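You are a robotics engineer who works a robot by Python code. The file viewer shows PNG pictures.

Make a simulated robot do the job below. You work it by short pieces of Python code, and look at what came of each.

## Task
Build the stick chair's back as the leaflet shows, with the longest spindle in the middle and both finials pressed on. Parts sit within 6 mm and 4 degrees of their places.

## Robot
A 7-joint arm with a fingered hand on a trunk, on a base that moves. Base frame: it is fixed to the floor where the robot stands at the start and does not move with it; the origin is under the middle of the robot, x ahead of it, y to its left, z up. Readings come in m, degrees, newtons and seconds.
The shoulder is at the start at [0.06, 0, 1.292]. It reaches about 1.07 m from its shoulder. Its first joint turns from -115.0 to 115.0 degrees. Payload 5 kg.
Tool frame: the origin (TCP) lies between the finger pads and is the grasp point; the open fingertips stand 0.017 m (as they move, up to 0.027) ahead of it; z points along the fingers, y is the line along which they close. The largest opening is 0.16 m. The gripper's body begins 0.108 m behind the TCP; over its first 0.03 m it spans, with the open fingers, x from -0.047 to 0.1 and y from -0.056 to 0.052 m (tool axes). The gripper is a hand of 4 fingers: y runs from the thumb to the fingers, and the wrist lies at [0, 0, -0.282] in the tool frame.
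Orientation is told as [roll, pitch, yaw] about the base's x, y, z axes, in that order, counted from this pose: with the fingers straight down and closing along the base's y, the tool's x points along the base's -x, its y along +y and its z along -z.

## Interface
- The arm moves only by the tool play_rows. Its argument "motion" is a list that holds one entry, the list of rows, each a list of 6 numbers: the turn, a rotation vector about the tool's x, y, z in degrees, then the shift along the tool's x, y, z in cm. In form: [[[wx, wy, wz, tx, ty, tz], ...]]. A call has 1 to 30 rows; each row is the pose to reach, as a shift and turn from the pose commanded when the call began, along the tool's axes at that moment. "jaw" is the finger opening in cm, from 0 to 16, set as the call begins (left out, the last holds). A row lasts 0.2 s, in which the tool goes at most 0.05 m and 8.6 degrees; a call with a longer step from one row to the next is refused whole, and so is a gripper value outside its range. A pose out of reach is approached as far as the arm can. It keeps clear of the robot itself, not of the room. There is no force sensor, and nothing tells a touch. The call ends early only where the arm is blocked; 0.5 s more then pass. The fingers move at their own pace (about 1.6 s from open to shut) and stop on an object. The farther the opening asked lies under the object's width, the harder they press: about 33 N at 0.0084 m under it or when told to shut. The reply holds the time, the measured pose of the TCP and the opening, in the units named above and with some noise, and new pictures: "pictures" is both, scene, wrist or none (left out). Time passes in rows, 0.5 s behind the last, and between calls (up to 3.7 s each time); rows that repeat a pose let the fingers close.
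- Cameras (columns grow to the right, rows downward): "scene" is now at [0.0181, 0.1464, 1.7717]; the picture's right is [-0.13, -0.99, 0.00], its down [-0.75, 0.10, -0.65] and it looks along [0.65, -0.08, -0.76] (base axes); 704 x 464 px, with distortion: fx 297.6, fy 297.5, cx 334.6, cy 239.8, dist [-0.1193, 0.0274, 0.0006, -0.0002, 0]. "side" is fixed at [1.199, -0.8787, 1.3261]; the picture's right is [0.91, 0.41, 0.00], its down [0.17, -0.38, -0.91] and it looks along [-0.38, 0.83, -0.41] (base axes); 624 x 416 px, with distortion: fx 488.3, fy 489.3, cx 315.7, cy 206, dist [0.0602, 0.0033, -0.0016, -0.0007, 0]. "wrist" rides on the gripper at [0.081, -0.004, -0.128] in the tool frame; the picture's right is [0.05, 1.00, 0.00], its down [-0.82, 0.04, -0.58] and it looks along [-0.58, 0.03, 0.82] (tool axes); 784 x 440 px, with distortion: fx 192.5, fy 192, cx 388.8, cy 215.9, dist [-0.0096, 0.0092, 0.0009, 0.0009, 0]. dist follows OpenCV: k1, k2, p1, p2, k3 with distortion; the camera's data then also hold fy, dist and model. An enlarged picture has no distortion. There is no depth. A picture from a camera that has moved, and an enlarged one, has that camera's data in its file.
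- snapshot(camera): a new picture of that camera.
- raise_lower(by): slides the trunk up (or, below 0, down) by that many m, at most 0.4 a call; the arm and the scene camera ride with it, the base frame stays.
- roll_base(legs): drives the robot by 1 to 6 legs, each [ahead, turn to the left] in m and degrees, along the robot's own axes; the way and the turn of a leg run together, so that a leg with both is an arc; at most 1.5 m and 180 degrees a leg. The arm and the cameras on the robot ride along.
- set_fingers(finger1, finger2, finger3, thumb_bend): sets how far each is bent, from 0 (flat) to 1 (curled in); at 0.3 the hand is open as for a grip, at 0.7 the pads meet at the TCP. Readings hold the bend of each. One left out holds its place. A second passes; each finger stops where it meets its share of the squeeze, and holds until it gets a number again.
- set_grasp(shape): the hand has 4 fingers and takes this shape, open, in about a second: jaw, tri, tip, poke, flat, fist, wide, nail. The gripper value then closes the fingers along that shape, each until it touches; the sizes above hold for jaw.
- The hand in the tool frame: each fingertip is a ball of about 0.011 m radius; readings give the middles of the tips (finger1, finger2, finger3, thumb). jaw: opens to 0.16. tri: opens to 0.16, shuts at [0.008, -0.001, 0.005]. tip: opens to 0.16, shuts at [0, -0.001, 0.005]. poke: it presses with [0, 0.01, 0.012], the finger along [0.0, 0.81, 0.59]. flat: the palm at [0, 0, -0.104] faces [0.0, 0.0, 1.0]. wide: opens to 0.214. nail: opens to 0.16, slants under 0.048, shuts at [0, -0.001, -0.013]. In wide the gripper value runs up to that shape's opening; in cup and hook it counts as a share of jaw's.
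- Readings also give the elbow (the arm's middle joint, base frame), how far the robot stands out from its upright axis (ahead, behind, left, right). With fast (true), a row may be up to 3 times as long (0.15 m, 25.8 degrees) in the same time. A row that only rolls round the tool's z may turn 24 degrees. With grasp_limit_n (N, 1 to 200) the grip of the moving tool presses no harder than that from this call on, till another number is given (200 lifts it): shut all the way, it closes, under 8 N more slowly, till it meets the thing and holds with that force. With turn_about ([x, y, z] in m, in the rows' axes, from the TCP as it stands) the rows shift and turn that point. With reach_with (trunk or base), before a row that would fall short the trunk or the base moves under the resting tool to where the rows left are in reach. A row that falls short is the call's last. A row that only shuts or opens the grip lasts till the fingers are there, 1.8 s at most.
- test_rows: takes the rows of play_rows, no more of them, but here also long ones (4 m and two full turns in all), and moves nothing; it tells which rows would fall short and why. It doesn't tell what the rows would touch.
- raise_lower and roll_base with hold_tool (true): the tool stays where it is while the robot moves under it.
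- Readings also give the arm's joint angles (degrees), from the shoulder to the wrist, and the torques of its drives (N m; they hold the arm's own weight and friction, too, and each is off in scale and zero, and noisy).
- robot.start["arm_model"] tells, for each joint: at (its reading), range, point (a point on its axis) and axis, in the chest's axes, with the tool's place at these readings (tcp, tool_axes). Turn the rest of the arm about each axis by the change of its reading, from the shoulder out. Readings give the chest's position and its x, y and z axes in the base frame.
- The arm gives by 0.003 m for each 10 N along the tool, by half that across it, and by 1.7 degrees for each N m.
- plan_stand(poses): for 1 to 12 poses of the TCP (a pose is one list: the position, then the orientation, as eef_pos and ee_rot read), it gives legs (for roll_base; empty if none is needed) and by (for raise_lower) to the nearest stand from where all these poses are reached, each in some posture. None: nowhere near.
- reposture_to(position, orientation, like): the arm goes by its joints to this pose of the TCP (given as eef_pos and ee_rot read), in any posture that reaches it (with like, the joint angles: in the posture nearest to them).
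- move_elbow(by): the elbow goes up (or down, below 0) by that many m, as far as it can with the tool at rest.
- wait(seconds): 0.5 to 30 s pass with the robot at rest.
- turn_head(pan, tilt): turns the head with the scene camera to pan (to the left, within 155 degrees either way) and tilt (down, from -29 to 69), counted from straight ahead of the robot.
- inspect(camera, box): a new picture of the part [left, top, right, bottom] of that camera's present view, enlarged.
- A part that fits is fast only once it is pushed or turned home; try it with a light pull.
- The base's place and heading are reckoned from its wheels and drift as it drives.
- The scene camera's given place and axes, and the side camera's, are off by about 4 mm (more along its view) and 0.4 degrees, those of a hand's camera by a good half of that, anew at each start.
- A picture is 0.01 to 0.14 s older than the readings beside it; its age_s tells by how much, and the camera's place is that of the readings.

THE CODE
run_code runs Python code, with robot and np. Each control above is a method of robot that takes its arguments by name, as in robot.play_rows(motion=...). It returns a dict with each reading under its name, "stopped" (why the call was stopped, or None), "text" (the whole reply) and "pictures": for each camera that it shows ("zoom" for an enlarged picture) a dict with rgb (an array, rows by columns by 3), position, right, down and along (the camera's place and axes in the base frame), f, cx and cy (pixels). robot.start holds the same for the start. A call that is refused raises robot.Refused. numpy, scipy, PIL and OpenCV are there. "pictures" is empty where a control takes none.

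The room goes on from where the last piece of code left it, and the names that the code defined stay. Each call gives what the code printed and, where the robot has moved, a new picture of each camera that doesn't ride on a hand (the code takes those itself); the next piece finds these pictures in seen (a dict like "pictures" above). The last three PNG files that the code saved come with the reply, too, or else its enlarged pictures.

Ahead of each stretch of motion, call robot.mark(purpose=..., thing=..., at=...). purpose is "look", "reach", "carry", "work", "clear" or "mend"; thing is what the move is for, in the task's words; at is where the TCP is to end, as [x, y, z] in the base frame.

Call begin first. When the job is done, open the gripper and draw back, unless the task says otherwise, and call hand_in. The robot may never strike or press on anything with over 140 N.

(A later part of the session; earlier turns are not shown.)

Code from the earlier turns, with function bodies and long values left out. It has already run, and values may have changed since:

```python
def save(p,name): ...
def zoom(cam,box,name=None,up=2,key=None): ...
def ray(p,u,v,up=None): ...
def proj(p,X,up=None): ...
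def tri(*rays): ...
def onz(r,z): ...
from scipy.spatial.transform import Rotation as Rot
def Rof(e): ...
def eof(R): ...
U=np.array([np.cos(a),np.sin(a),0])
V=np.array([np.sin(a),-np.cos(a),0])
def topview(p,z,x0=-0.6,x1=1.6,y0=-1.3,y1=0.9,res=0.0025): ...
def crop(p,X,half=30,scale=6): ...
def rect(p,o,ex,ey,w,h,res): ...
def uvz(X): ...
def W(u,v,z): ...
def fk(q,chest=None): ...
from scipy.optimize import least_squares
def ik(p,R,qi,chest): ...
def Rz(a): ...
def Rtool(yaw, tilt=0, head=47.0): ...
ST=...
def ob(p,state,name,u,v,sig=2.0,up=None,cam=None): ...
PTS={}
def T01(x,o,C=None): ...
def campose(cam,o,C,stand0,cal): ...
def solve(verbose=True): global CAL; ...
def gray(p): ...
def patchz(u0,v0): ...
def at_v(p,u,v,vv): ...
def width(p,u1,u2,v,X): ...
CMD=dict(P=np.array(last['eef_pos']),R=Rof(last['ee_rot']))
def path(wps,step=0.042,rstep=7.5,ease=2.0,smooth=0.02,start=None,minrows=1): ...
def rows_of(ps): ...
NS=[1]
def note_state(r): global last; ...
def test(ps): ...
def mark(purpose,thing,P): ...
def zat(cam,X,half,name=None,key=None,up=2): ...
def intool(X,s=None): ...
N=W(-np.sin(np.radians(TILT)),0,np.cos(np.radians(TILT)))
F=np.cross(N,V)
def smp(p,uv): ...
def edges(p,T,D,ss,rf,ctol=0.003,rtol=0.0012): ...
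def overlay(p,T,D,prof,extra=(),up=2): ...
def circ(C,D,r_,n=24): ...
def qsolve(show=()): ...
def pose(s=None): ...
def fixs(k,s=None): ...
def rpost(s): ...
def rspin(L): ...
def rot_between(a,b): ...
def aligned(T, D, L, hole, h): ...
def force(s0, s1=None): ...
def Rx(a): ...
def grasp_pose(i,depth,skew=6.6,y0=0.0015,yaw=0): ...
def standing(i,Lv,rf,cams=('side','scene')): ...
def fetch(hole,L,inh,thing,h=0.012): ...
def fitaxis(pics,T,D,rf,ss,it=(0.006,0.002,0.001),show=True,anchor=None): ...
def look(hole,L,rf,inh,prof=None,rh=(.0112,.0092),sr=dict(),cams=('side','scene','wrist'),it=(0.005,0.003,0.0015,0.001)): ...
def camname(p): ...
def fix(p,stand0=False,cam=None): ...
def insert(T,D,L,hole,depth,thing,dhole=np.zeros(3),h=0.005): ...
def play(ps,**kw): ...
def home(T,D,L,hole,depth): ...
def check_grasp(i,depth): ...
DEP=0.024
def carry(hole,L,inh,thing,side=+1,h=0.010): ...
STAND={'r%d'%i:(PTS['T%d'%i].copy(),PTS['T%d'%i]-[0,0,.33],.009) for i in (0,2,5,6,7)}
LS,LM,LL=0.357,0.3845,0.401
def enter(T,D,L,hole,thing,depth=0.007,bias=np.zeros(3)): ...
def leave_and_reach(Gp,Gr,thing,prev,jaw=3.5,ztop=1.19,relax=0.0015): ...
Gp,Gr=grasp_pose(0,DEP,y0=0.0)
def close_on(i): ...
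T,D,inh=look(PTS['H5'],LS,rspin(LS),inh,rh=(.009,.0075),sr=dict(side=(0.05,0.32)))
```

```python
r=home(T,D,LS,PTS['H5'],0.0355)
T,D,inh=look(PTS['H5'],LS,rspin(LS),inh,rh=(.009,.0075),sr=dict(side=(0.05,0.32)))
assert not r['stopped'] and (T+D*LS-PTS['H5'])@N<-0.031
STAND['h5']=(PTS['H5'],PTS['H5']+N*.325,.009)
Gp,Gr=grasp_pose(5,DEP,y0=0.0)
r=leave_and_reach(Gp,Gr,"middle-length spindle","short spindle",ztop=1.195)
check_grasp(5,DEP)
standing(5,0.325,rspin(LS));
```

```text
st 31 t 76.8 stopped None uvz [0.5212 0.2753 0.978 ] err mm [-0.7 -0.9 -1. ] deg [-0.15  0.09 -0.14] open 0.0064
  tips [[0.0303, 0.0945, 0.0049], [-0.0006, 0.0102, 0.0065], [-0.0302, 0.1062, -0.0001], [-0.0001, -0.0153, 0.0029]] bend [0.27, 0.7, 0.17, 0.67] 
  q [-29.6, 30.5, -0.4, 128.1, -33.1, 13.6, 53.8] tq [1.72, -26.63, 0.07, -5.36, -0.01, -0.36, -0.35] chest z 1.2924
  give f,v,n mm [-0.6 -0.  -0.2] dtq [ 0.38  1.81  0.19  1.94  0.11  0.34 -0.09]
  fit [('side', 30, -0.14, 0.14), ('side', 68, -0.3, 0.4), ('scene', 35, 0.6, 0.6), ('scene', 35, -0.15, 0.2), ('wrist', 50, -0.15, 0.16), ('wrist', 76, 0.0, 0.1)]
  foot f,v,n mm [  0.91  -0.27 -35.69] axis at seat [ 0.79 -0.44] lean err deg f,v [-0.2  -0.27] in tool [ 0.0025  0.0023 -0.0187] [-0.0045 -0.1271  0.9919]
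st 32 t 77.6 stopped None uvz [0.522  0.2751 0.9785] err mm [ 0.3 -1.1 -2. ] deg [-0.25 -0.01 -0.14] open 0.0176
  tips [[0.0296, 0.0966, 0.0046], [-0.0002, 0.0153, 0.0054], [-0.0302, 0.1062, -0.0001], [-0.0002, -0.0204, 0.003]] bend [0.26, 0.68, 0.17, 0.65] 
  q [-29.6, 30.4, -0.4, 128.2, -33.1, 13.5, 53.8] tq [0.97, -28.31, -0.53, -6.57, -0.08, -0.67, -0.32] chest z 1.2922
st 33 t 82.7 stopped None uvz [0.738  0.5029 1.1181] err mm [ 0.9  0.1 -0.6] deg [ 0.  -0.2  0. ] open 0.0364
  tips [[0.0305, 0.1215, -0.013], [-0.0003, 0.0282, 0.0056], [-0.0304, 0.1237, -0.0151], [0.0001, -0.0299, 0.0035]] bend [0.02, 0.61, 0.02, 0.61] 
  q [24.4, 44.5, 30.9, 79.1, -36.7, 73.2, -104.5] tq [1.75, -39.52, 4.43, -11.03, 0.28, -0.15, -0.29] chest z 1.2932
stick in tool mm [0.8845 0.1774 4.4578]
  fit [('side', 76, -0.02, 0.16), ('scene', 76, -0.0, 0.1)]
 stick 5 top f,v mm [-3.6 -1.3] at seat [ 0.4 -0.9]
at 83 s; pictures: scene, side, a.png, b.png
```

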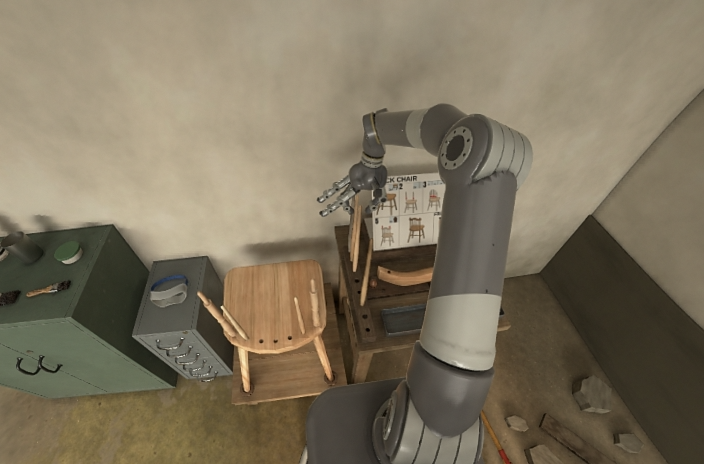

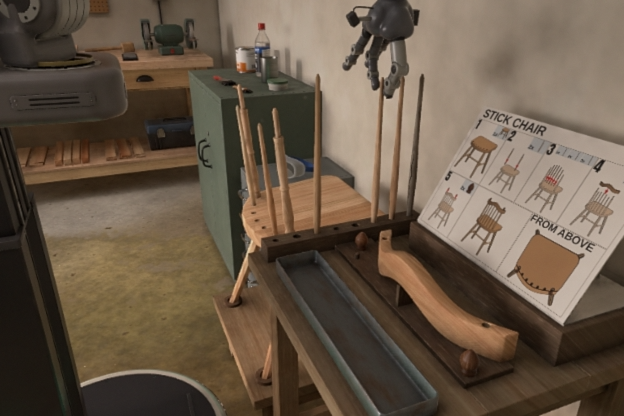

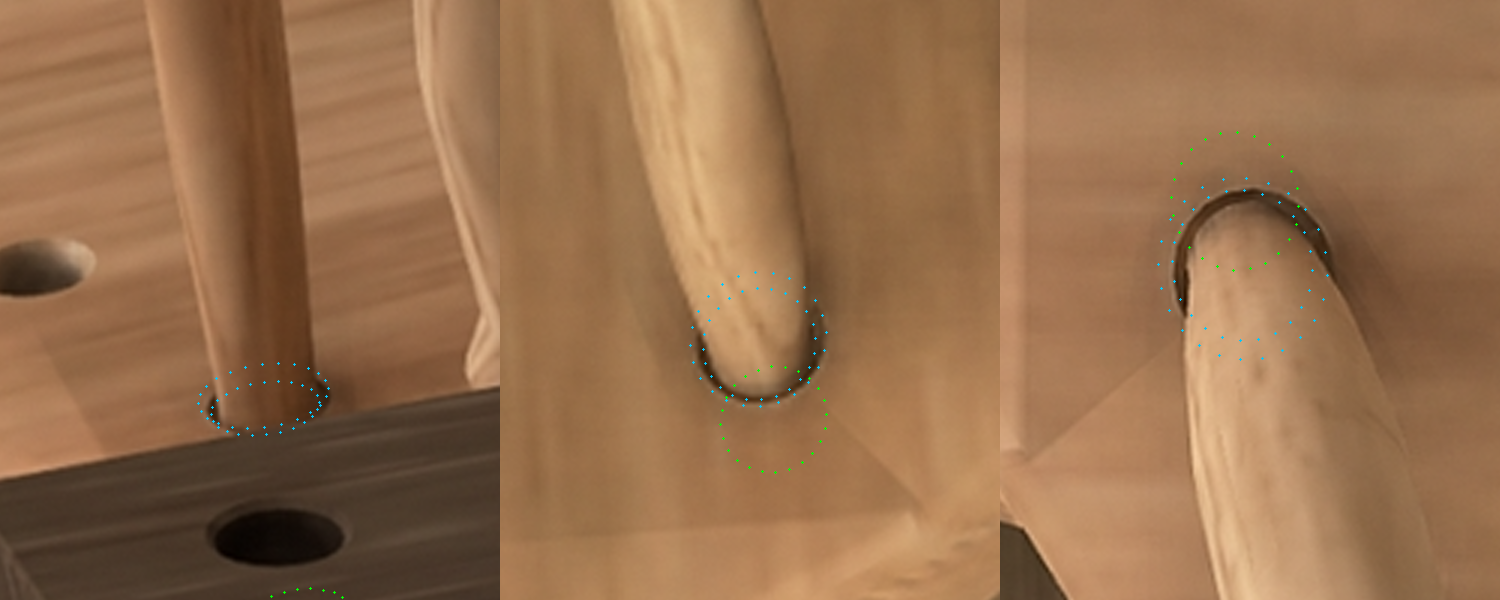

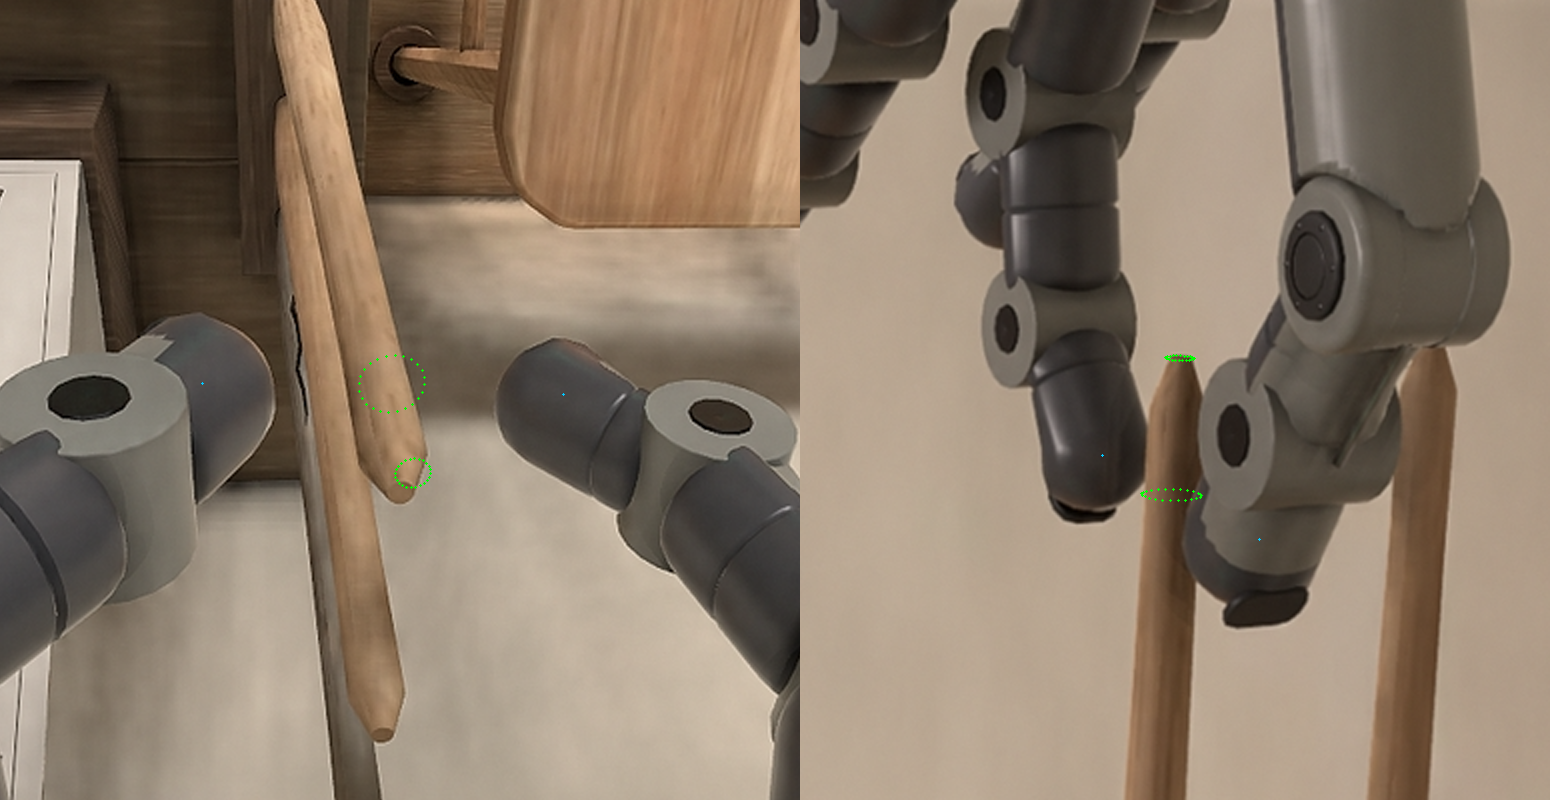

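```python
del STAND['r5']
inh=close_on(5)
r=carry(PTS['H2'],LM,inh,"middle-length spindle",side=+1,h=0.011)
T,D,inh=look(PTS['H2'],LM,rspin(LM),inh,rh=(.009,.0075),it=(0.012,0.006,0.003,0.0015,0.001),sr=dict(side=(0.2,9)))
```

```text
st 34 t 84.4 stopped None uvz [0.738  0.5029 1.118 ] err mm [ 0.9  0.1 -0.7] deg [ 0.  -0.2  0. ] open 0.008
  tips [[0.0297, 0.1176, -0.0087], [0.0009, 0.0112, 0.0056], [-0.0297, 0.1203, -0.0111], [0.0, -0.0165, 0.003]] bend [0.07, 0.7, 0.06, 0.67] 
  q [24.4, 44.5, 30.9, 79.2, -36.8, 73.2, -104.5] tq [0.96, -39.03, 4.28, -11.07, 0.2, -0.07, -0.31] chest z 1.2932
depth 0.024097281512148516
rows 24 least clearance (np.float64(0.03182897787127529), 'r6')
st 35 t 89.6 stopped None uvz [0.4997 0.1111 1.0488] err mm [1.3 0.2 0.5] deg [-0.35 -0.26  0.13] open 0.0085
  tips [[0.03, 0.0987, 0.0022], [0.0009, 0.0112, 0.0056], [-0.0301, 0.0963, 0.004], [0.0, -0.0165, 0.003]] bend [0.23, 0.7, 0.26, 0.67] 
  q [-39.5, 29.8, 9.1, 112.7, -34.1, 37.1, 56.8] tq [1.13, -31.96, 0.55, -9.14, -0.21, -0.64, -0.29] chest z 1.2927
  fit [('side', 29, 0.9, 0.9), ('side', 45, 0.95, 0.95), ('scene', 50, -0.05, 0.05), ('scene', 50, 0.0, 0.05), ('wrist', 55, -0.05, 0.05), ('wrist', 91, 0.1, 0.15)]
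  foot f,v,n mm [-5.48  3.92 11.47] axis at seat [-5.61  3.96] lean err deg f,v [ 0.66 -0.18] in tool [-0.0019 -0.0008 -0.0199] [-0.0052 -0.123   0.9924]
at 90 s; pictures: scene, side, a.png
```

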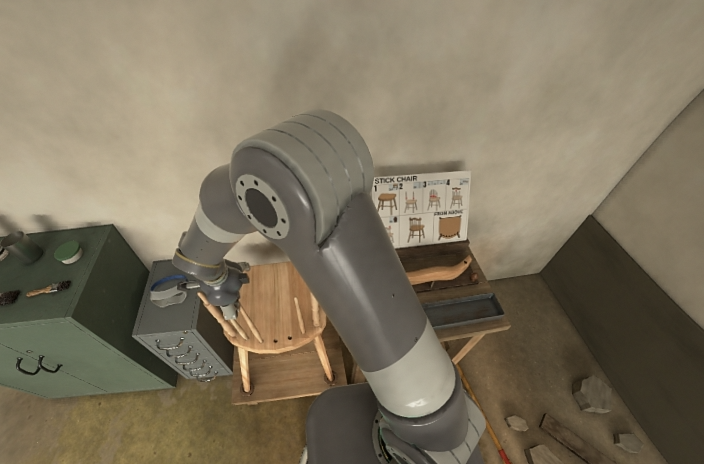

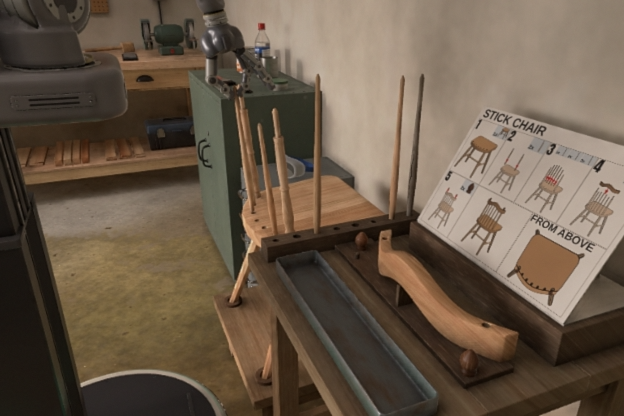

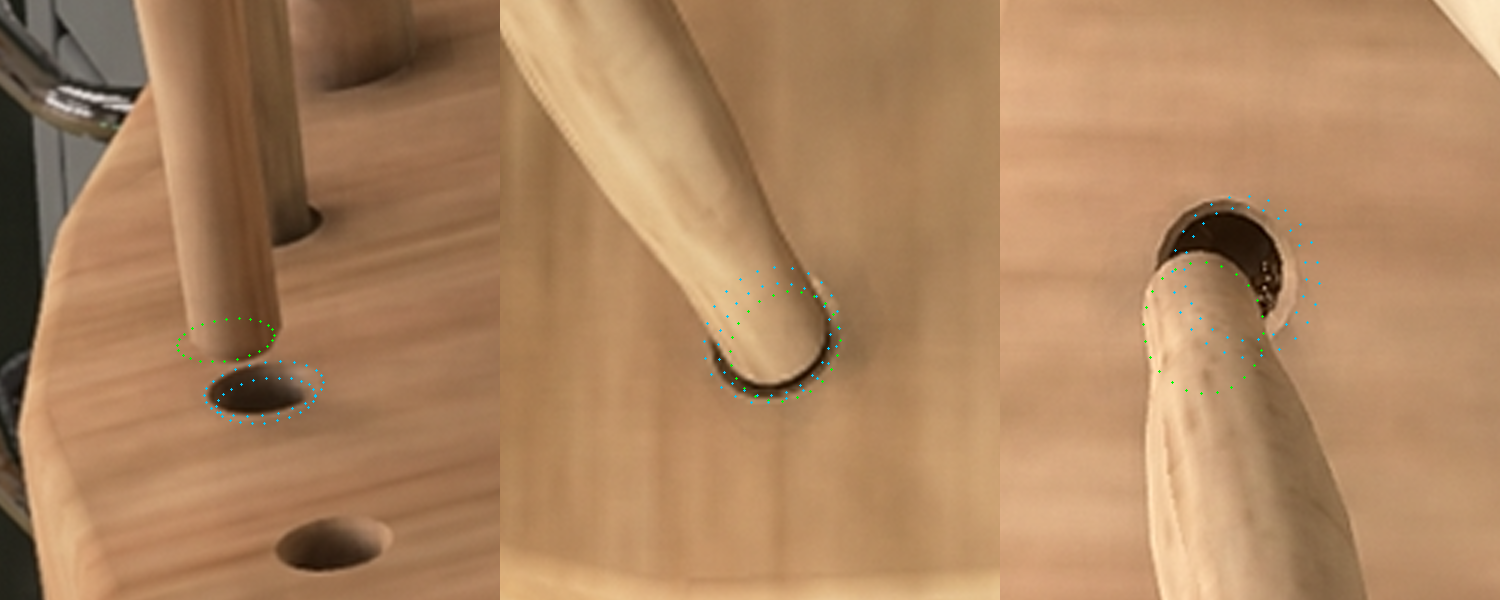

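```python
def fitaxis(pics,T,D,rf,ss,it=(0.006,0.002,0.001),show=True,anchor=None):
    pics=[dict(p) for p in pics]; tot=np.zeros(2)
    for ctol in it:
        E=[(k,)+e for k,p in enumerate(pics) for e in edges(p,T,D,[s for s in ss if p.get('sr',(0,9))[0]<=s<=p.get('sr',(0,9))[1]],rf,ctol)]
        a=np.cross(D,[1,0,0.]);a/=np.linalg.norm(a);b=np.cross(D,a)
        O=np.array([e[2] for e in E]);Dd=np.array([e[3] for e in E]);S=np.array([e[1] for e in E]); isw=np.array([camname(pics[e[0]])=='wrist' for e in E])
        def f(x):
            T2=T+x[0]*a+x[1]*b; D2=D+x[2]*a+x[3]*b; n=np.cross(Dd,D2); n/=np.linalg.norm(n,axis=1)[:,None]
            res=((T2-O)*n).sum(1)*1000-isw*(x[4]+x[5]*(S+.1))*1000
            res=np.r_[res,np.tile([(x[4]+tot[0])*1000*.2,(x[5]+tot[1])*1000*.04],3)]
            if anchor is not None: res=np.r_[res,np.tile(np.cross(anchor-T2,D2)*1000*0.2,6)]
            return res
        so=least_squares(f,np.zeros(6),loss='cauchy',f_scale=0.3,x_scale=.001); x=so.x
        T=T+x[0]*a+x[1]*b; D=D+x[2]*a+x[3]*b; D/=np.linalg.norm(D)
        if isw.any():
            tot+=x[4:]
            for p in pics:
                if camname(p)=='wrist':
                    d=T+D*.2-p['position']; n=np.cross(d,D); n/=np.linalg.norm(n); dR=Rot.from_rotvec(np.cross(D,n)*x[5]).as_matrix(); p['position']=p['position']+n*x[4]
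                    for q in ('right','down','along'): p[q]=dR@p[q]
    if show:
        ks=np.array([e[0] for e in E]); fu=so.fun[:len(E)]
        print('  fit',[(camname(pics[k]),int((ks==k).sum()),round(float(np.median(fu[ks==k])),2),round(float(np.median(abs(fu[ks==k]))),2)) for k in range(len(pics)) if (ks==k).any()],'wrist shift',tot*1000)
    return T,D,E
T,D,inh=look(PTS['H2'],LM,rspin(LM),inh,rh=(.009,.0075),sr=dict(side=(0.24,9)))
```

```text
fit [('side', 29, -0.06, 0.18), ('side', 35, 0.2, 0.51), ('scene', 50, -0.02, 0.04), ('scene', 50, 0.05, 0.05), ('wrist', 56, -0.1, 0.1), ('wrist', 91, 0.1, 0.1)] wrist shift [ 2.8344 -1.4205]
  foot f,v,n mm [-3.62  2.82 11.45] axis at seat [-3.77  2.86] lean err deg f,v [ 0.75 -0.21] in tool [-0.0006  0.0016 -0.0196] [-0.0057 -0.1245  0.9922]
at 90 s; pictures: a.png
```

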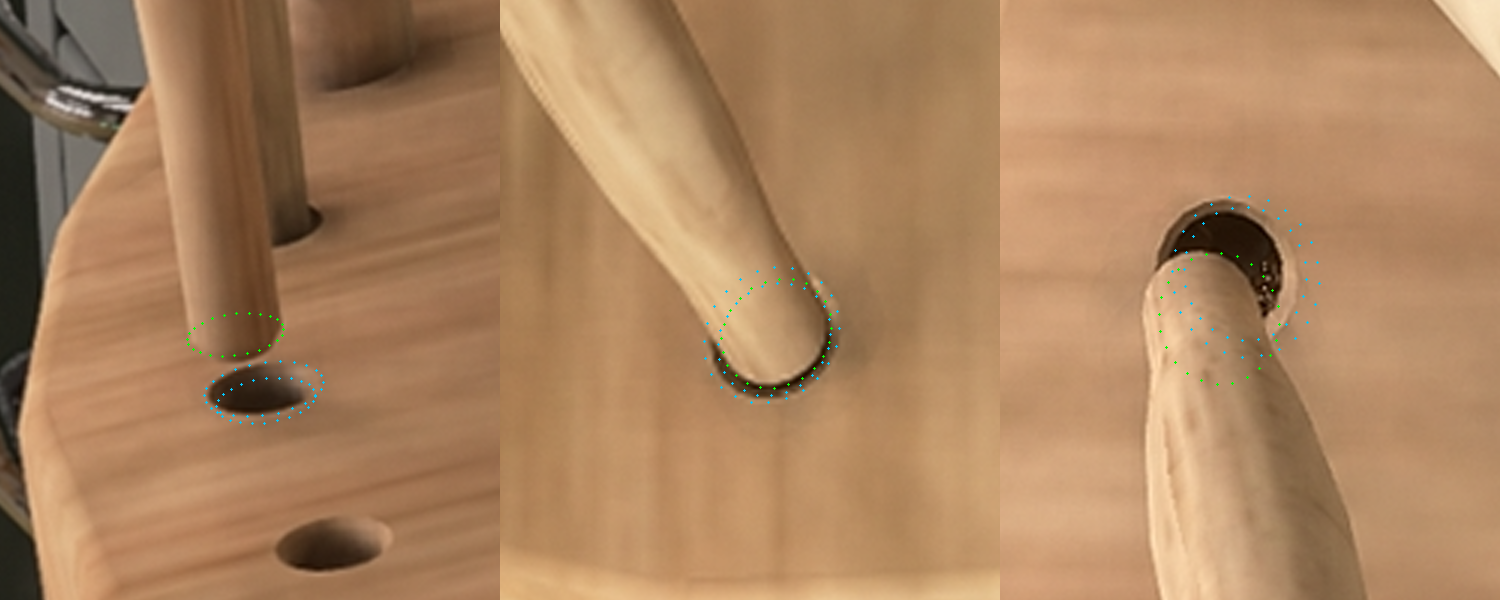

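```python
def enter_home(T,D,inh,L,i,thing,sr,bias=np.zeros(3),depth=0.0355):
    h=PTS['H%d'%i]; s0=NS[0]
    r=enter(T,D,L,h,thing,bias=bias)
    T,D,inh=look(h,L,rspin(L),inh,rh=(.009,.0075),sr=sr)
    off=T+D*L-h; dq=ST[NS[0]]['tq'][1]-ST[s0]['tq'][1]
    if r['stopped'] or off@N>-0.0045 or np.hypot(off@F,off@V)>0.0022 or dq>1.2: print('NOT IN',dq); return T,D,inh,False
    r=home(T,D,L,h,depth)
    T,D,inh=look(h,L,rspin(L),inh,rh=(.009,.0075),sr=sr)
    return T,D,inh,(not r['stopped']) and (T+D*L-h)@N<-0.030
T,D,inh,ok=enter_home(T,D,inh,LM,2,"middle-length spindle",dict(side=(0.24,9)),bias=-F*0.0002); print(ok)
```

```text
st 36 t 91.0 stopped None uvz [0.504  0.1077 1.0285] err mm [ 0.5 -0.4 -1.7] deg [-0.36 -0.36  0.13] open 0.0085
  tips [[0.03, 0.0987, 0.0022], [0.0009, 0.0112, 0.0056], [-0.0301, 0.0963, 0.004], [0.0, -0.0165, 0.003]] bend [0.23, 0.7, 0.26, 0.67] 
  q [-40.1, 32.4, 8.2, 111.9, -34.5, 35.0, 58.2] tq [0.83, -34.32, 0.43, -8.99, -0.22, -0.6, -0.28] chest z 1.2927
  give f,v,n mm [-1.  -0.6 -2.2] dtq [-0.3  -2.36 -0.12  0.15 -0.01  0.04  0.01]
  fit [('side', 31, 0.81, 0.81), ('side', 33, 0.11, 0.54), ('scene', 48, -0.01, 0.04), ('scene', 48, 0.04, 0.09), ('wrist', 57, -0.09, 0.09), ('wrist', 89, 0.06, 0.11)] wrist shift [0.6676 3.4876]
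  foot f,v,n mm [ 0.14  0.03 -9.16] axis at seat [0.21 0.02] lean err deg f,v [ 0.48 -0.1 ] in tool [-0.0021  0.0011 -0.0197] [-0.0037 -0.1181  0.993 ]
st 37 t 92.3 stopped None uvz [0.5039 0.1077 1.0056] err mm [ 1.  -1.   1.9] deg [ 0.15 -0.14  0.22] open 0.0089
  tips [[0.03, 0.0987, 0.0022], [0.0009, 0.0112, 0.0056], [-0.0301, 0.0963, 0.004], [-0.0005, -0.0153, 0.0013]] bend [0.23, 0.7, 0.26, 0.67] 
  q [-41.8, 34.8, 6.3, 112.5, -35.3, 30.5, 61.9] tq [1.36, -29.16, -0.01, -7.55, -0.2, -0.51, -0.32] chest z 1.2929
  give f,v,n mm [ 0.8 -0.6  3.5] dtq [ 0.53  5.16 -0.44  1.44  0.02  0.09 -0.04]
  fit [('side', 28, 0.15, 0.36), ('side', 28, -0.17, 0.4), ('scene', 43, 0.03, 0.04), ('scene', 43, 0.01, 0.09), ('wrist', 55, -0.06, 0.06), ('wrist', 84, 0.04, 0.09)] wrist shift [3.6042 0.4477]
  foot f,v,n mm [  0.61  -0.36 -32.01] axis at seat [ 0.75 -0.39] lean err deg f,v [ 0.25 -0.06] in tool [-0.0017  0.0025 -0.0195] [-0.0137 -0.1263  0.9919]
True
at 92 s; pictures: scene, side, a.png
```

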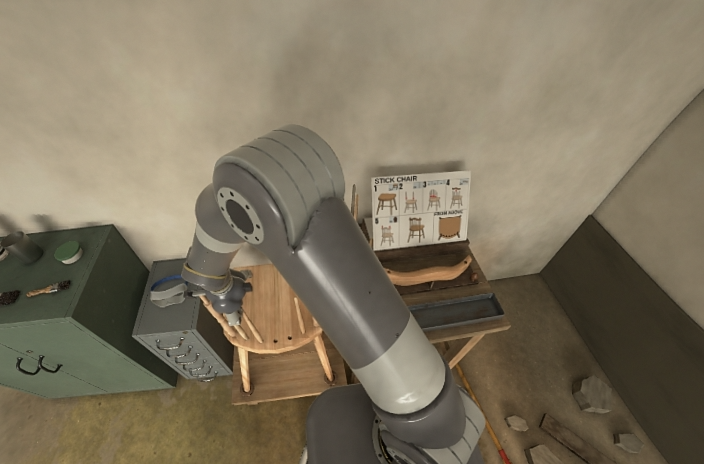

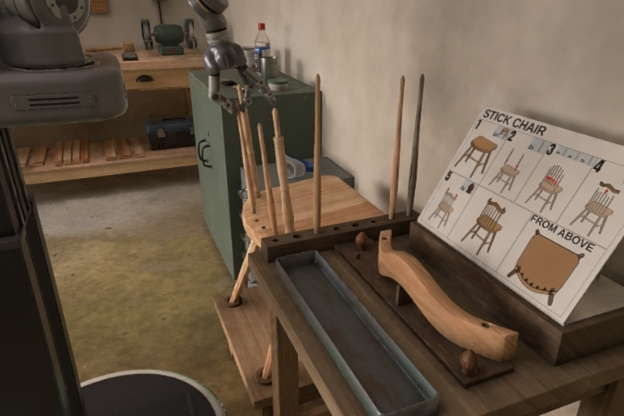

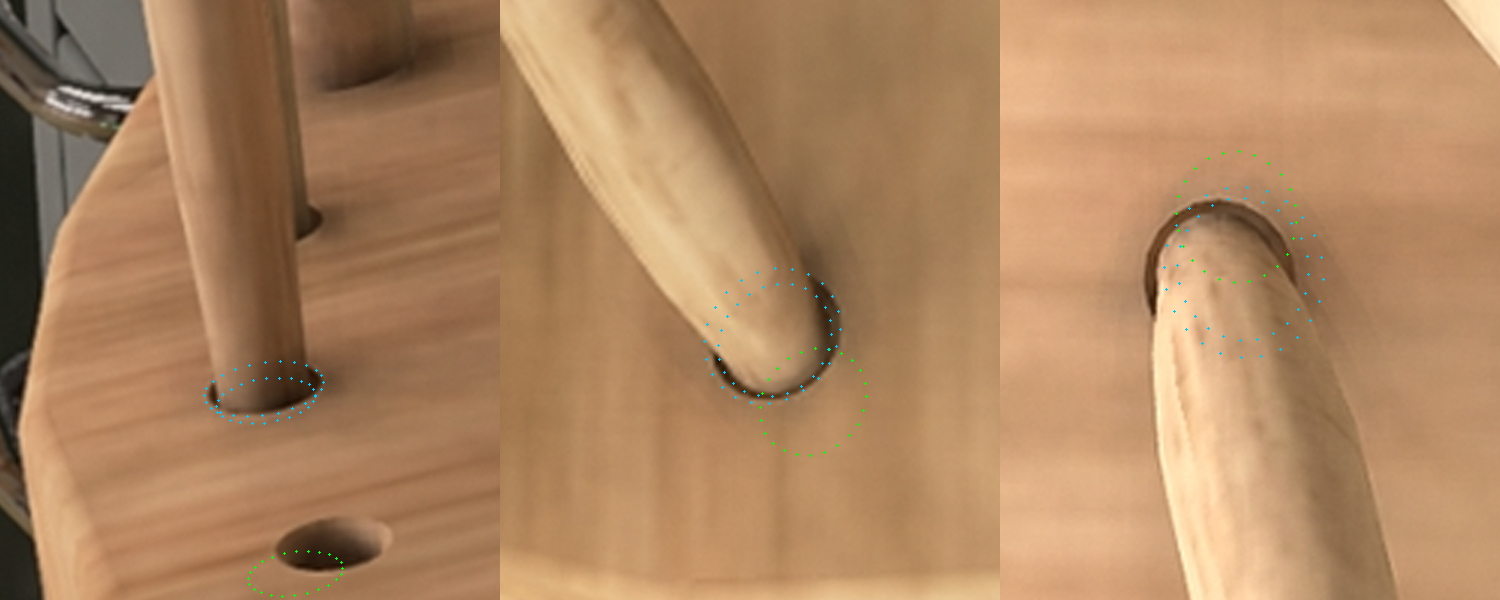

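```python
STAND['h2']=(PTS['H2'],PTS['H2']+N*.353,.009)
Gp,Gr=grasp_pose(2,DEP,y0=0.0)
r=leave_and_reach(Gp,Gr,"longest spindle","middle-length spindle",ztop=1.205)
check_grasp(2,DEP)
```

```text
st 38 t 93.2 stopped None uvz [0.5033 0.1079 1.0032] err mm [ 0.5 -0.8 -2. ] deg [ 0.15 -0.14  0.12] open 0.0219
  tips [[0.0309, 0.1028, 0.0011], [0.0006, 0.019, 0.0063], [-0.0295, 0.1007, 0.0025], [0.0, -0.0229, 0.0037]] bend [0.2, 0.66, 0.22, 0.64] 
  q [-41.8, 34.8, 6.2, 112.6, -35.3, 30.5, 62.0] tq [1.3, -32.88, 0.56, -8.7, -0.17, -0.51, -0.32] chest z 1.2927
st 39 t 98.1 stopped None uvz [0.5823 0.502  1.1348] err mm [ 0.1 -1.3 -0.2] deg [-0.2 -0.1 -0.2] open 0.0362
  tips [[0.0301, 0.1246, -0.0149], [0.0007, 0.029, 0.0055], [-0.0296, 0.1227, -0.0126], [0.0002, -0.0306, 0.0037]] bend [0.01, 0.61, 0.02, 0.61] 
  q [30.4, 21.7, 28.2, 111.8, -20.4, 58.0, -106.8] tq [1.43, -26.59, 1.9, -10.1, 0.28, -0.07, -0.28] chest z 1.2927
stick in tool mm [ 0.1098 -1.2882  4.6366]
at 98 s; pictures: scene, side, b.png
```

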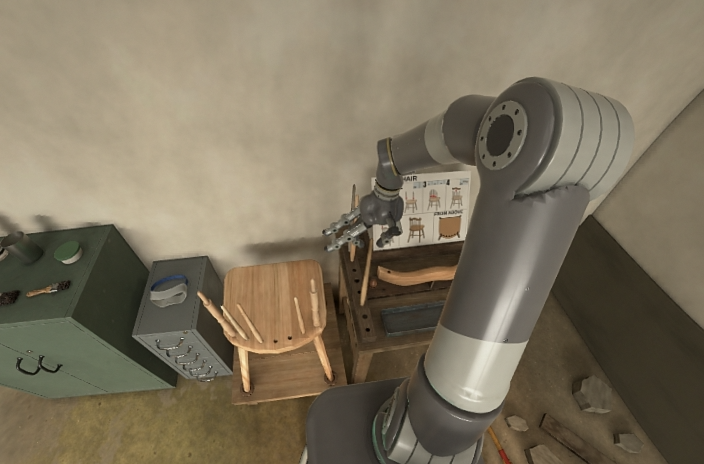

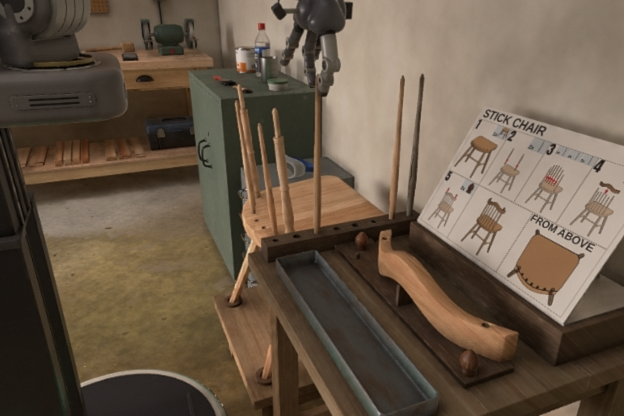

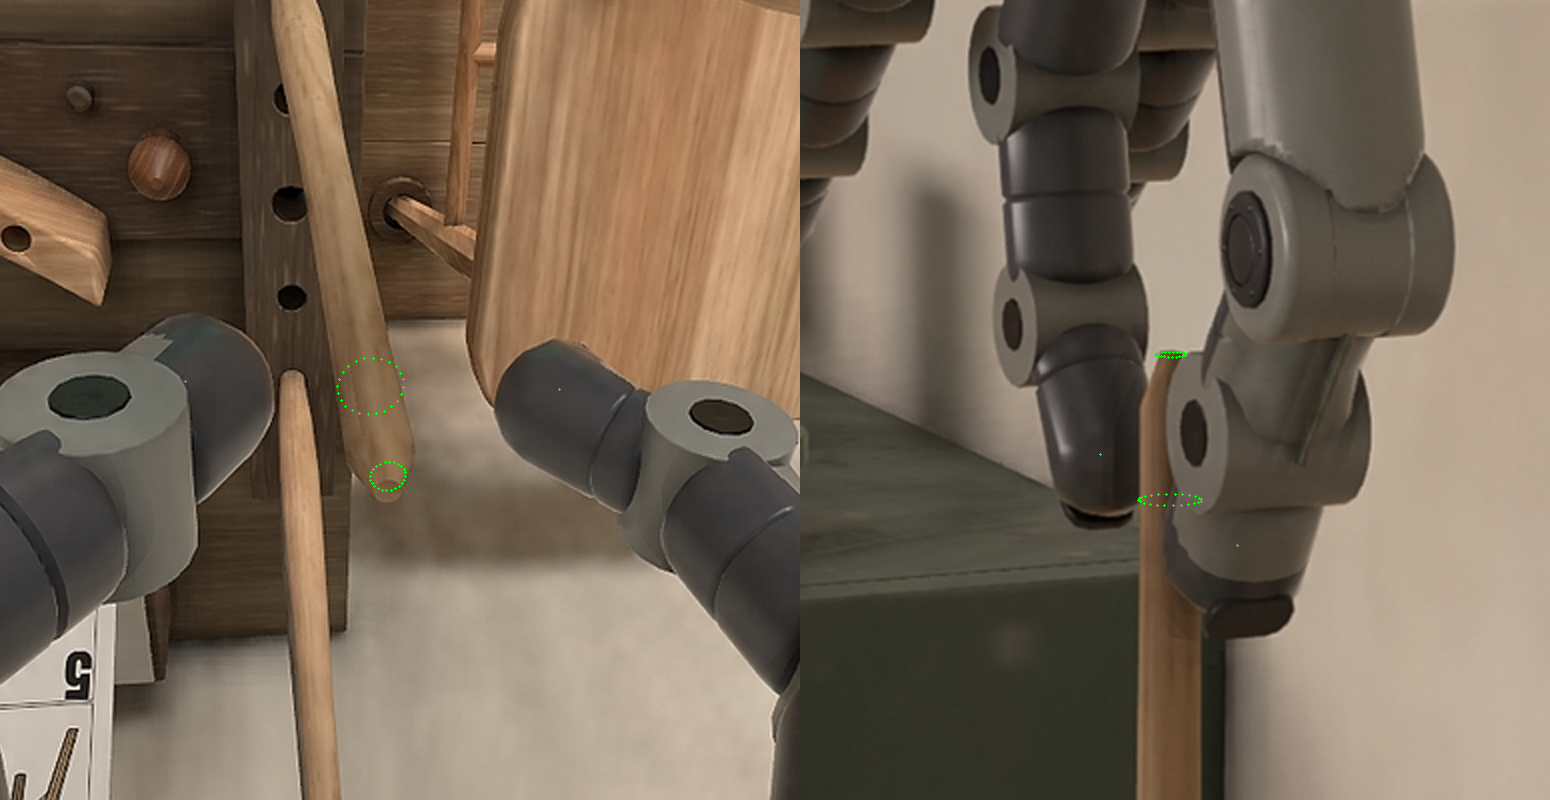

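```python
del STAND['r2']
inh=close_on(2)
r=carry(PTS['H3'],LL,inh,"longest spindle",side=+1,h=0.011)
T,D,inh=look(PTS['H3'],LL,rspin(LL),inh,rh=(.009,.0075),it=(0.012,0.006,0.003,0.0015,0.001),sr=dict(side=(0.28,9)))
```

```text
st 40 t 100.2 stopped None uvz [0.5823 0.502  1.1348] err mm [ 0.1 -1.3 -0.2] deg [-0.2 -0.1 -0.2] open 0.0081
  tips [[0.0298, 0.1115, -0.005], [0.0001, 0.0129, 0.005], [-0.0292, 0.1108, -0.0045], [-0.0006, -0.0145, 0.0039]] bend [0.12, 0.69, 0.13, 0.68] 
  q [30.4, 21.7, 28.2, 111.8, -20.4, 57.9, -106.7] tq [1.52, -26.62, 1.93, -10.47, 0.25, 0.01, -0.34] chest z 1.2927
depth 0.023593521944667906
rows 23 least clearance (np.float64(0.03689406641449529), 'h2')
st 41 t 105.2 stopped None uvz [0.4915 0.1646 1.0643] err mm [ 1.8 -0.2 -0.2] deg [-0.05 -0.26 -0.07] open 0.0062
  tips [[0.0302, 0.0944, 0.0045], [-0.0007, 0.0136, 0.0061], [-0.0307, 0.0948, 0.0053], [0.0006, -0.0145, 0.0031]] bend [0.28, 0.69, 0.28, 0.68] 
  q [-39.0, 23.3, 4.8, 120.5, -28.5, 33.6, 50.8] tq [1.04, -28.94, -0.47, -9.16, -0.18, -0.72, -0.3] chest z 1.2927
  fit [('side', 28, 0.07, 0.07), ('side', 29, -0.13, 0.14), ('scene', 54, -0.05, 0.1), ('scene', 54, 0.05, 0.1), ('wrist', 61, -0.12, 0.12), ('wrist', 95, 0.07, 0.14)] wrist shift [ 0.7273 -1.3423]
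  foot f,v,n mm [ 0.76 -0.54 10.62] axis at seat [ 0.78 -0.54] lean err deg f,v [-0.08 -0.03] in tool [ 0.0005  0.0018 -0.0192] [-0.0076 -0.1101  0.9939]
at 105 s; pictures: scene, side, a.png
```

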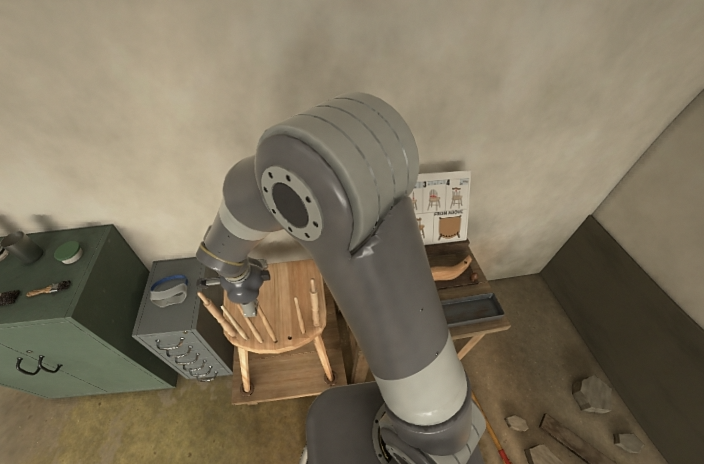

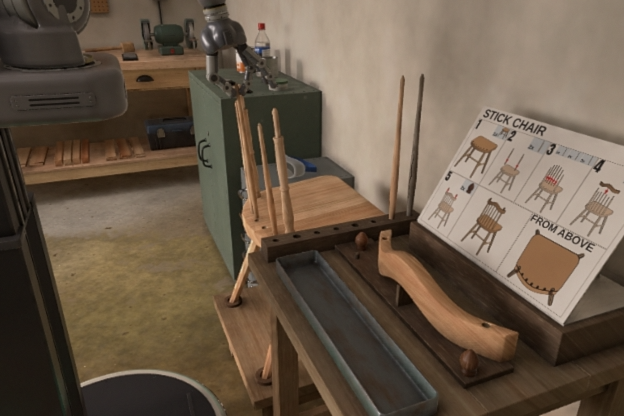

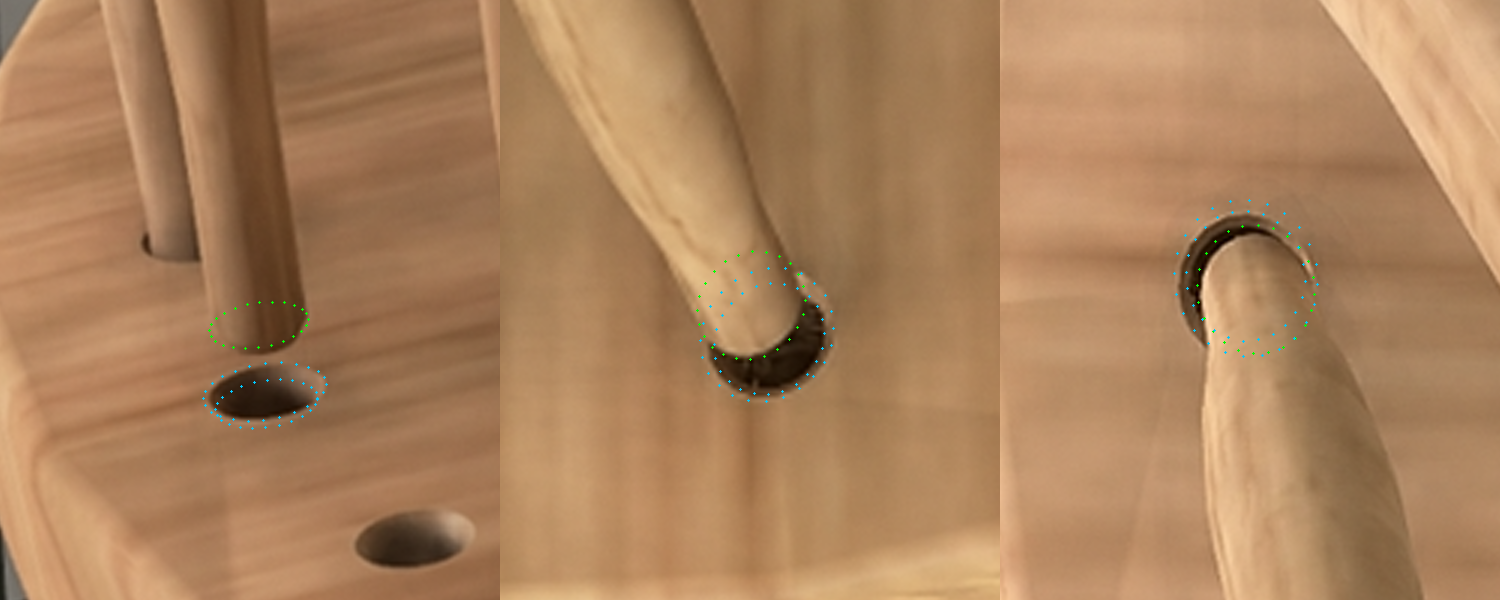

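```python
T,D,inh,ok=enter_home(T,D,inh,LL,3,"longest spindle",dict(side=(0.28,9)),depth=0.0345); print(ok)
if ok:
    STAND['h3']=(PTS['H3'],PTS['H3']+N*.37,.009)
    Gp,Gr=grasp_pose(6,DEP,y0=0.0)
    r=leave_and_reach(Gp,Gr,"middle-length spindle","longest spindle",ztop=1.195)
    check_grasp(6,DEP)
```

```text
st 42 t 106.9 stopped None uvz [0.4906 0.1645 1.0472] err mm [ 0.  -0.8  0.3] deg [-0.05 -0.26 -0.07] open 0.0062
  tips [[0.0302, 0.0944, 0.0045], [-0.0007, 0.0136, 0.0061], [-0.0307, 0.0948, 0.0053], [0.0006, -0.0145, 0.0031]] bend [0.28, 0.69, 0.28, 0.68] 
  q [-39.7, 25.3, 3.9, 120.7, -28.9, 31.0, 52.6] tq [1.21, -29.67, 0.05, -8.59, -0.12, -0.74, -0.35] chest z 1.2927
  give f,v,n mm [-1.7 -0.6  0.7] dtq [ 0.17 -0.73  0.52  0.57  0.06 -0.02 -0.05]
  fit [('side', 28, 0.05, 0.05), ('side', 28, -0.14, 0.26), ('scene', 53, 0.0, 0.14), ('scene', 53, 0.0, 0.2), ('wrist', 61, -0.1, 0.1), ('wrist', 94, 0.05, 0.1)] wrist shift [-0.4472  1.2926]
  foot f,v,n mm [ 0.3  -0.09 -6.32] axis at seat [ 0.28 -0.08] lean err deg f,v [-0.14  0.09] in tool [-0.0009  0.0033 -0.019 ] [-0.0053 -0.109   0.994 ]
st 43 t 108.3 stopped None uvz [0.4948 0.1636 1.0213] err mm [ 0.8 -1.1  2.4] deg [ 0.04 -0.02  0.04] open 0.0068
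  tips [[0.0303, 0.0952, 0.0042], [-0.0007, 0.0136, 0.0061], [-0.0303, 0.0954, 0.0037], [-0.0009, -0.0137, 0.0033]] bend [0.27, 0.69, 0.27, 0.68] 
  q [-40.6, 28.6, 2.5, 120.6, -29.3, 27.1, 55.1] tq [1.21, -24.96, -0.58, -5.86, -0.07, -0.51, -0.31] chest z 1.2929
  give f,v,n mm [ 0.9 -0.3  2. ] dtq [ 0.    4.71 -0.63  2.73  0.05  0.23  0.04]
  fit [('side', 22, 0.04, 0.04), ('side', 22, -0.06, 0.1), ('scene', 47, -0.0, 0.15), ('scene', 47, 0.0, 0.25), ('wrist', 57, -0.11, 0.11), ('wrist', 88, 0.09, 0.1)] wrist shift [ 0.5572 -0.1396]
  foot f,v,n mm [  0.25  -0.3  -32.5 ] axis at seat [ 0.28 -0.23] lean err deg f,v [0.05 0.11] in tool [-0.0018  0.0028 -0.0191] [-0.0052 -0.1141  0.9935]
True
st 44 t 109.2 stopped None uvz [0.4948 0.1637 1.0193] err mm [ 0.9 -1.  -1.1] deg [-0.06 -0.12 -0.06] open 0.025
  tips [[0.0299, 0.1022, 0.0004], [0.0004, 0.0235, 0.006], [-0.0303, 0.1032, 0.0005], [-0.0004, -0.0241, 0.004]] bend [0.21, 0.64, 0.2, 0.64] 
  q [-40.7, 28.8, 2.5, 120.5, -29.3, 27.1, 55.1] tq [0.98, -30.45, 0.05, -8.35, -0.15, -0.52, -0.3] chest z 1.2936
st 45 t 114.2 stopped None uvz [0.7904 0.502  1.1186] err mm [ 1.2 -0.6  0.1] deg [-0.1 -0.4 -0.1] open 0.0368
  tips [[0.0292, 0.1249, -0.0148], [-0.0002, 0.0289, 0.0059], [-0.03, 0.1254, -0.0145], [0.0001, -0.0302, 0.0032]] bend [0.01, 0.61, 0.01, 0.61] 
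  q [17.9, 51.3, 25.4, 64.3, -37.2, 80.9, -109.8] tq [2.04, -44.4, 3.57, -11.43, 0.28, -0.04, -0.3] chest z 1.2931
stick in tool mm [ 1.1796 -0.5775  5.0072]
at 114 s; pictures: scene, side, a.png, b.png
```

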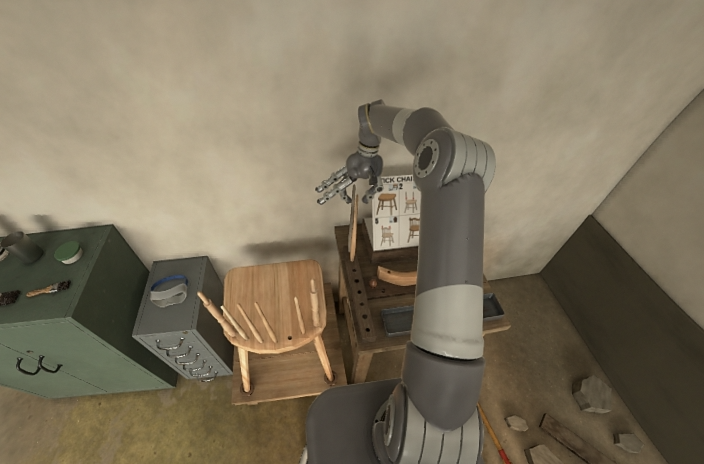

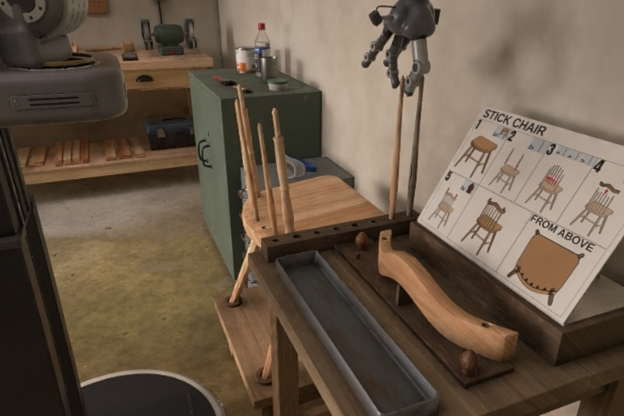

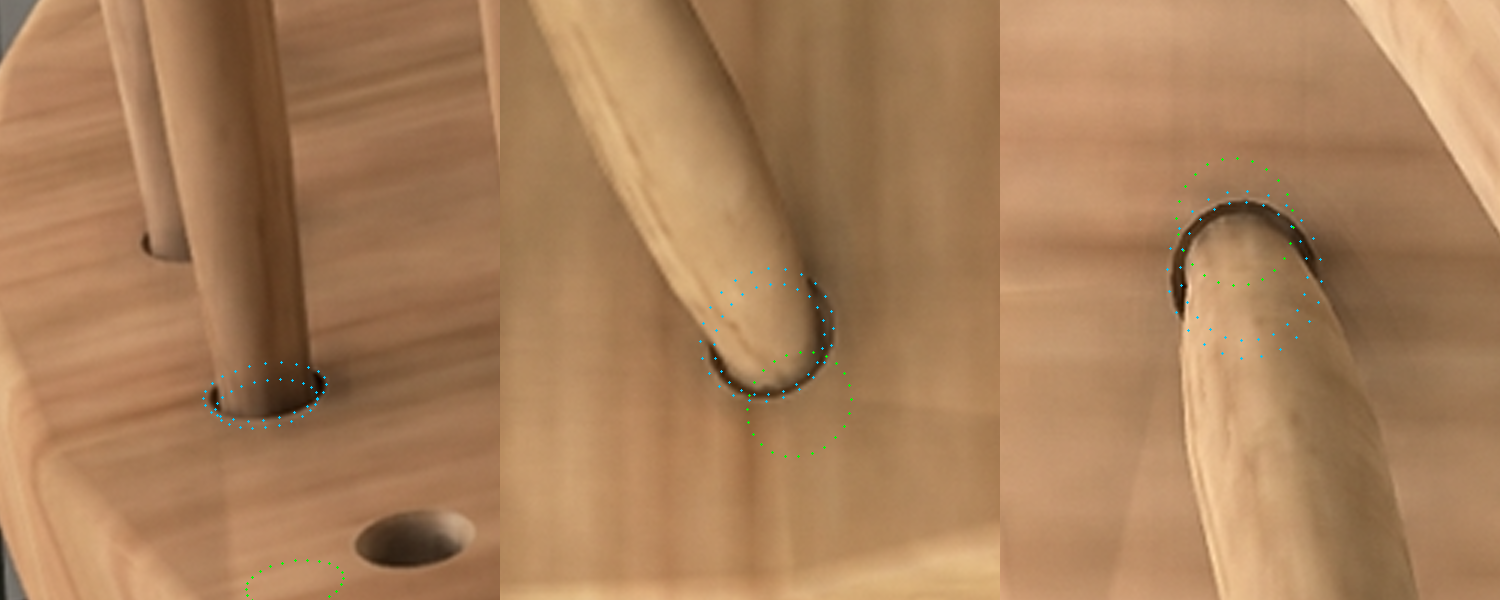

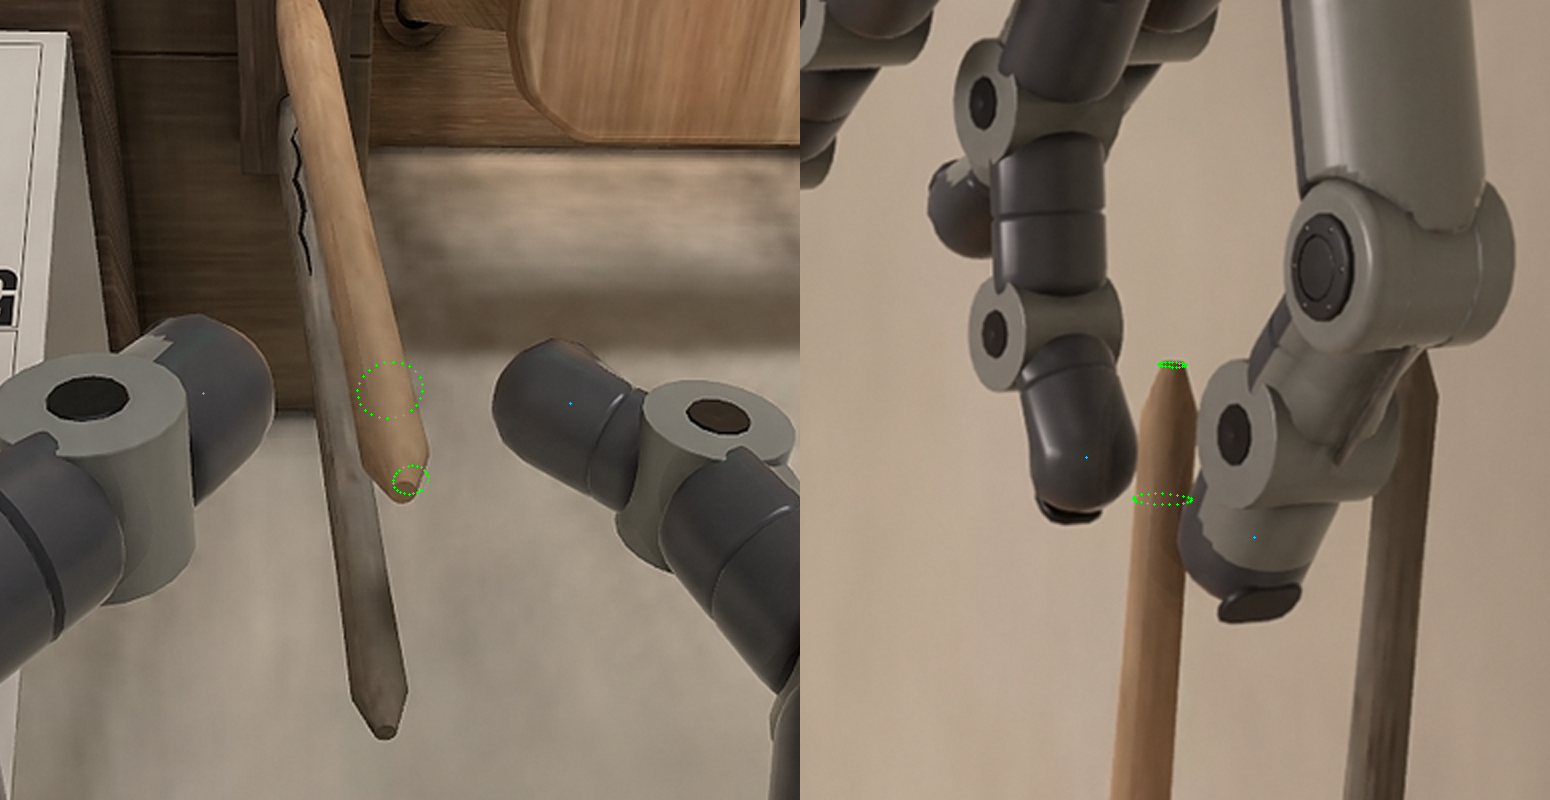

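```python
del STAND['r6']
PTS['T6']=PTS['T6']+U*0.0008
inh=close_on(6)
r=carry(PTS['H4'],LM,inh,"middle-length spindle",side=+1,h=0.011)
T,D,inh=look(PTS['H4'],LM,rspin(LM),inh,rh=(.009,.0075),it=(0.012,0.006,0.003,0.0015,0.001),sr=dict(side=(0.28,9)))
```

```text
st 46 t 115.9 stopped None uvz [0.7905 0.5021 1.1186] err mm [ 1.3 -0.5  0.1] deg [-0.1 -0.4 -0.1] open 0.007
  tips [[0.0306, 0.1181, -0.0086], [0.0, 0.0114, 0.0057], [-0.0303, 0.1188, -0.0086], [0.0, -0.0144, 0.0027]] bend [0.07, 0.7, 0.06, 0.68] 
  q [17.9, 51.3, 25.4, 64.3, -37.2, 80.8, -109.7] tq [1.26, -43.25, 3.65, -11.77, 0.26, 0.05, -0.29] chest z 1.2931
depth 0.023140903947986846
rows 23 least clearance (np.float64(0.030965593840053214), 'r7')
st 47 t 120.9 stopped None uvz [0.4994 0.2184 1.0486] err mm [ 1.4 -1.2 -0.2] deg [-0.25 -0.46 -0.17] open 0.007
  tips [[0.0299, 0.108, -0.0008], [0.0, 0.0114, 0.0057], [-0.0305, 0.0948, 0.0046], [0.0, -0.0144, 0.0027]] bend [0.15, 0.7, 0.27, 0.68] 
  q [-34.0, 22.5, 3.3, 125.5, -26.6, 27.6, 46.3] tq [1.65, -28.08, -0.12, -8.48, -0.06, -0.68, -0.36] chest z 1.2931
  fit [('side', 25, 0.1, 0.1), ('side', 25, -0.15, 0.15), ('scene', 50, 0.0, 0.04), ('scene', 50, -0.05, 0.1), ('wrist', 56, -0.06, 0.49), ('wrist', 91, 0.04, 0.49)] wrist shift [-0.2445  3.4043]
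  foot f,v,n mm [-6.17  2.93 10.75] axis at seat [-6.4   2.97] lean err deg f,v [ 1.22 -0.19] in tool [-0.0028  0.0032 -0.0188] [-0.0067 -0.1291  0.9916]
at 121 s; pictures: scene, side, a.png
```

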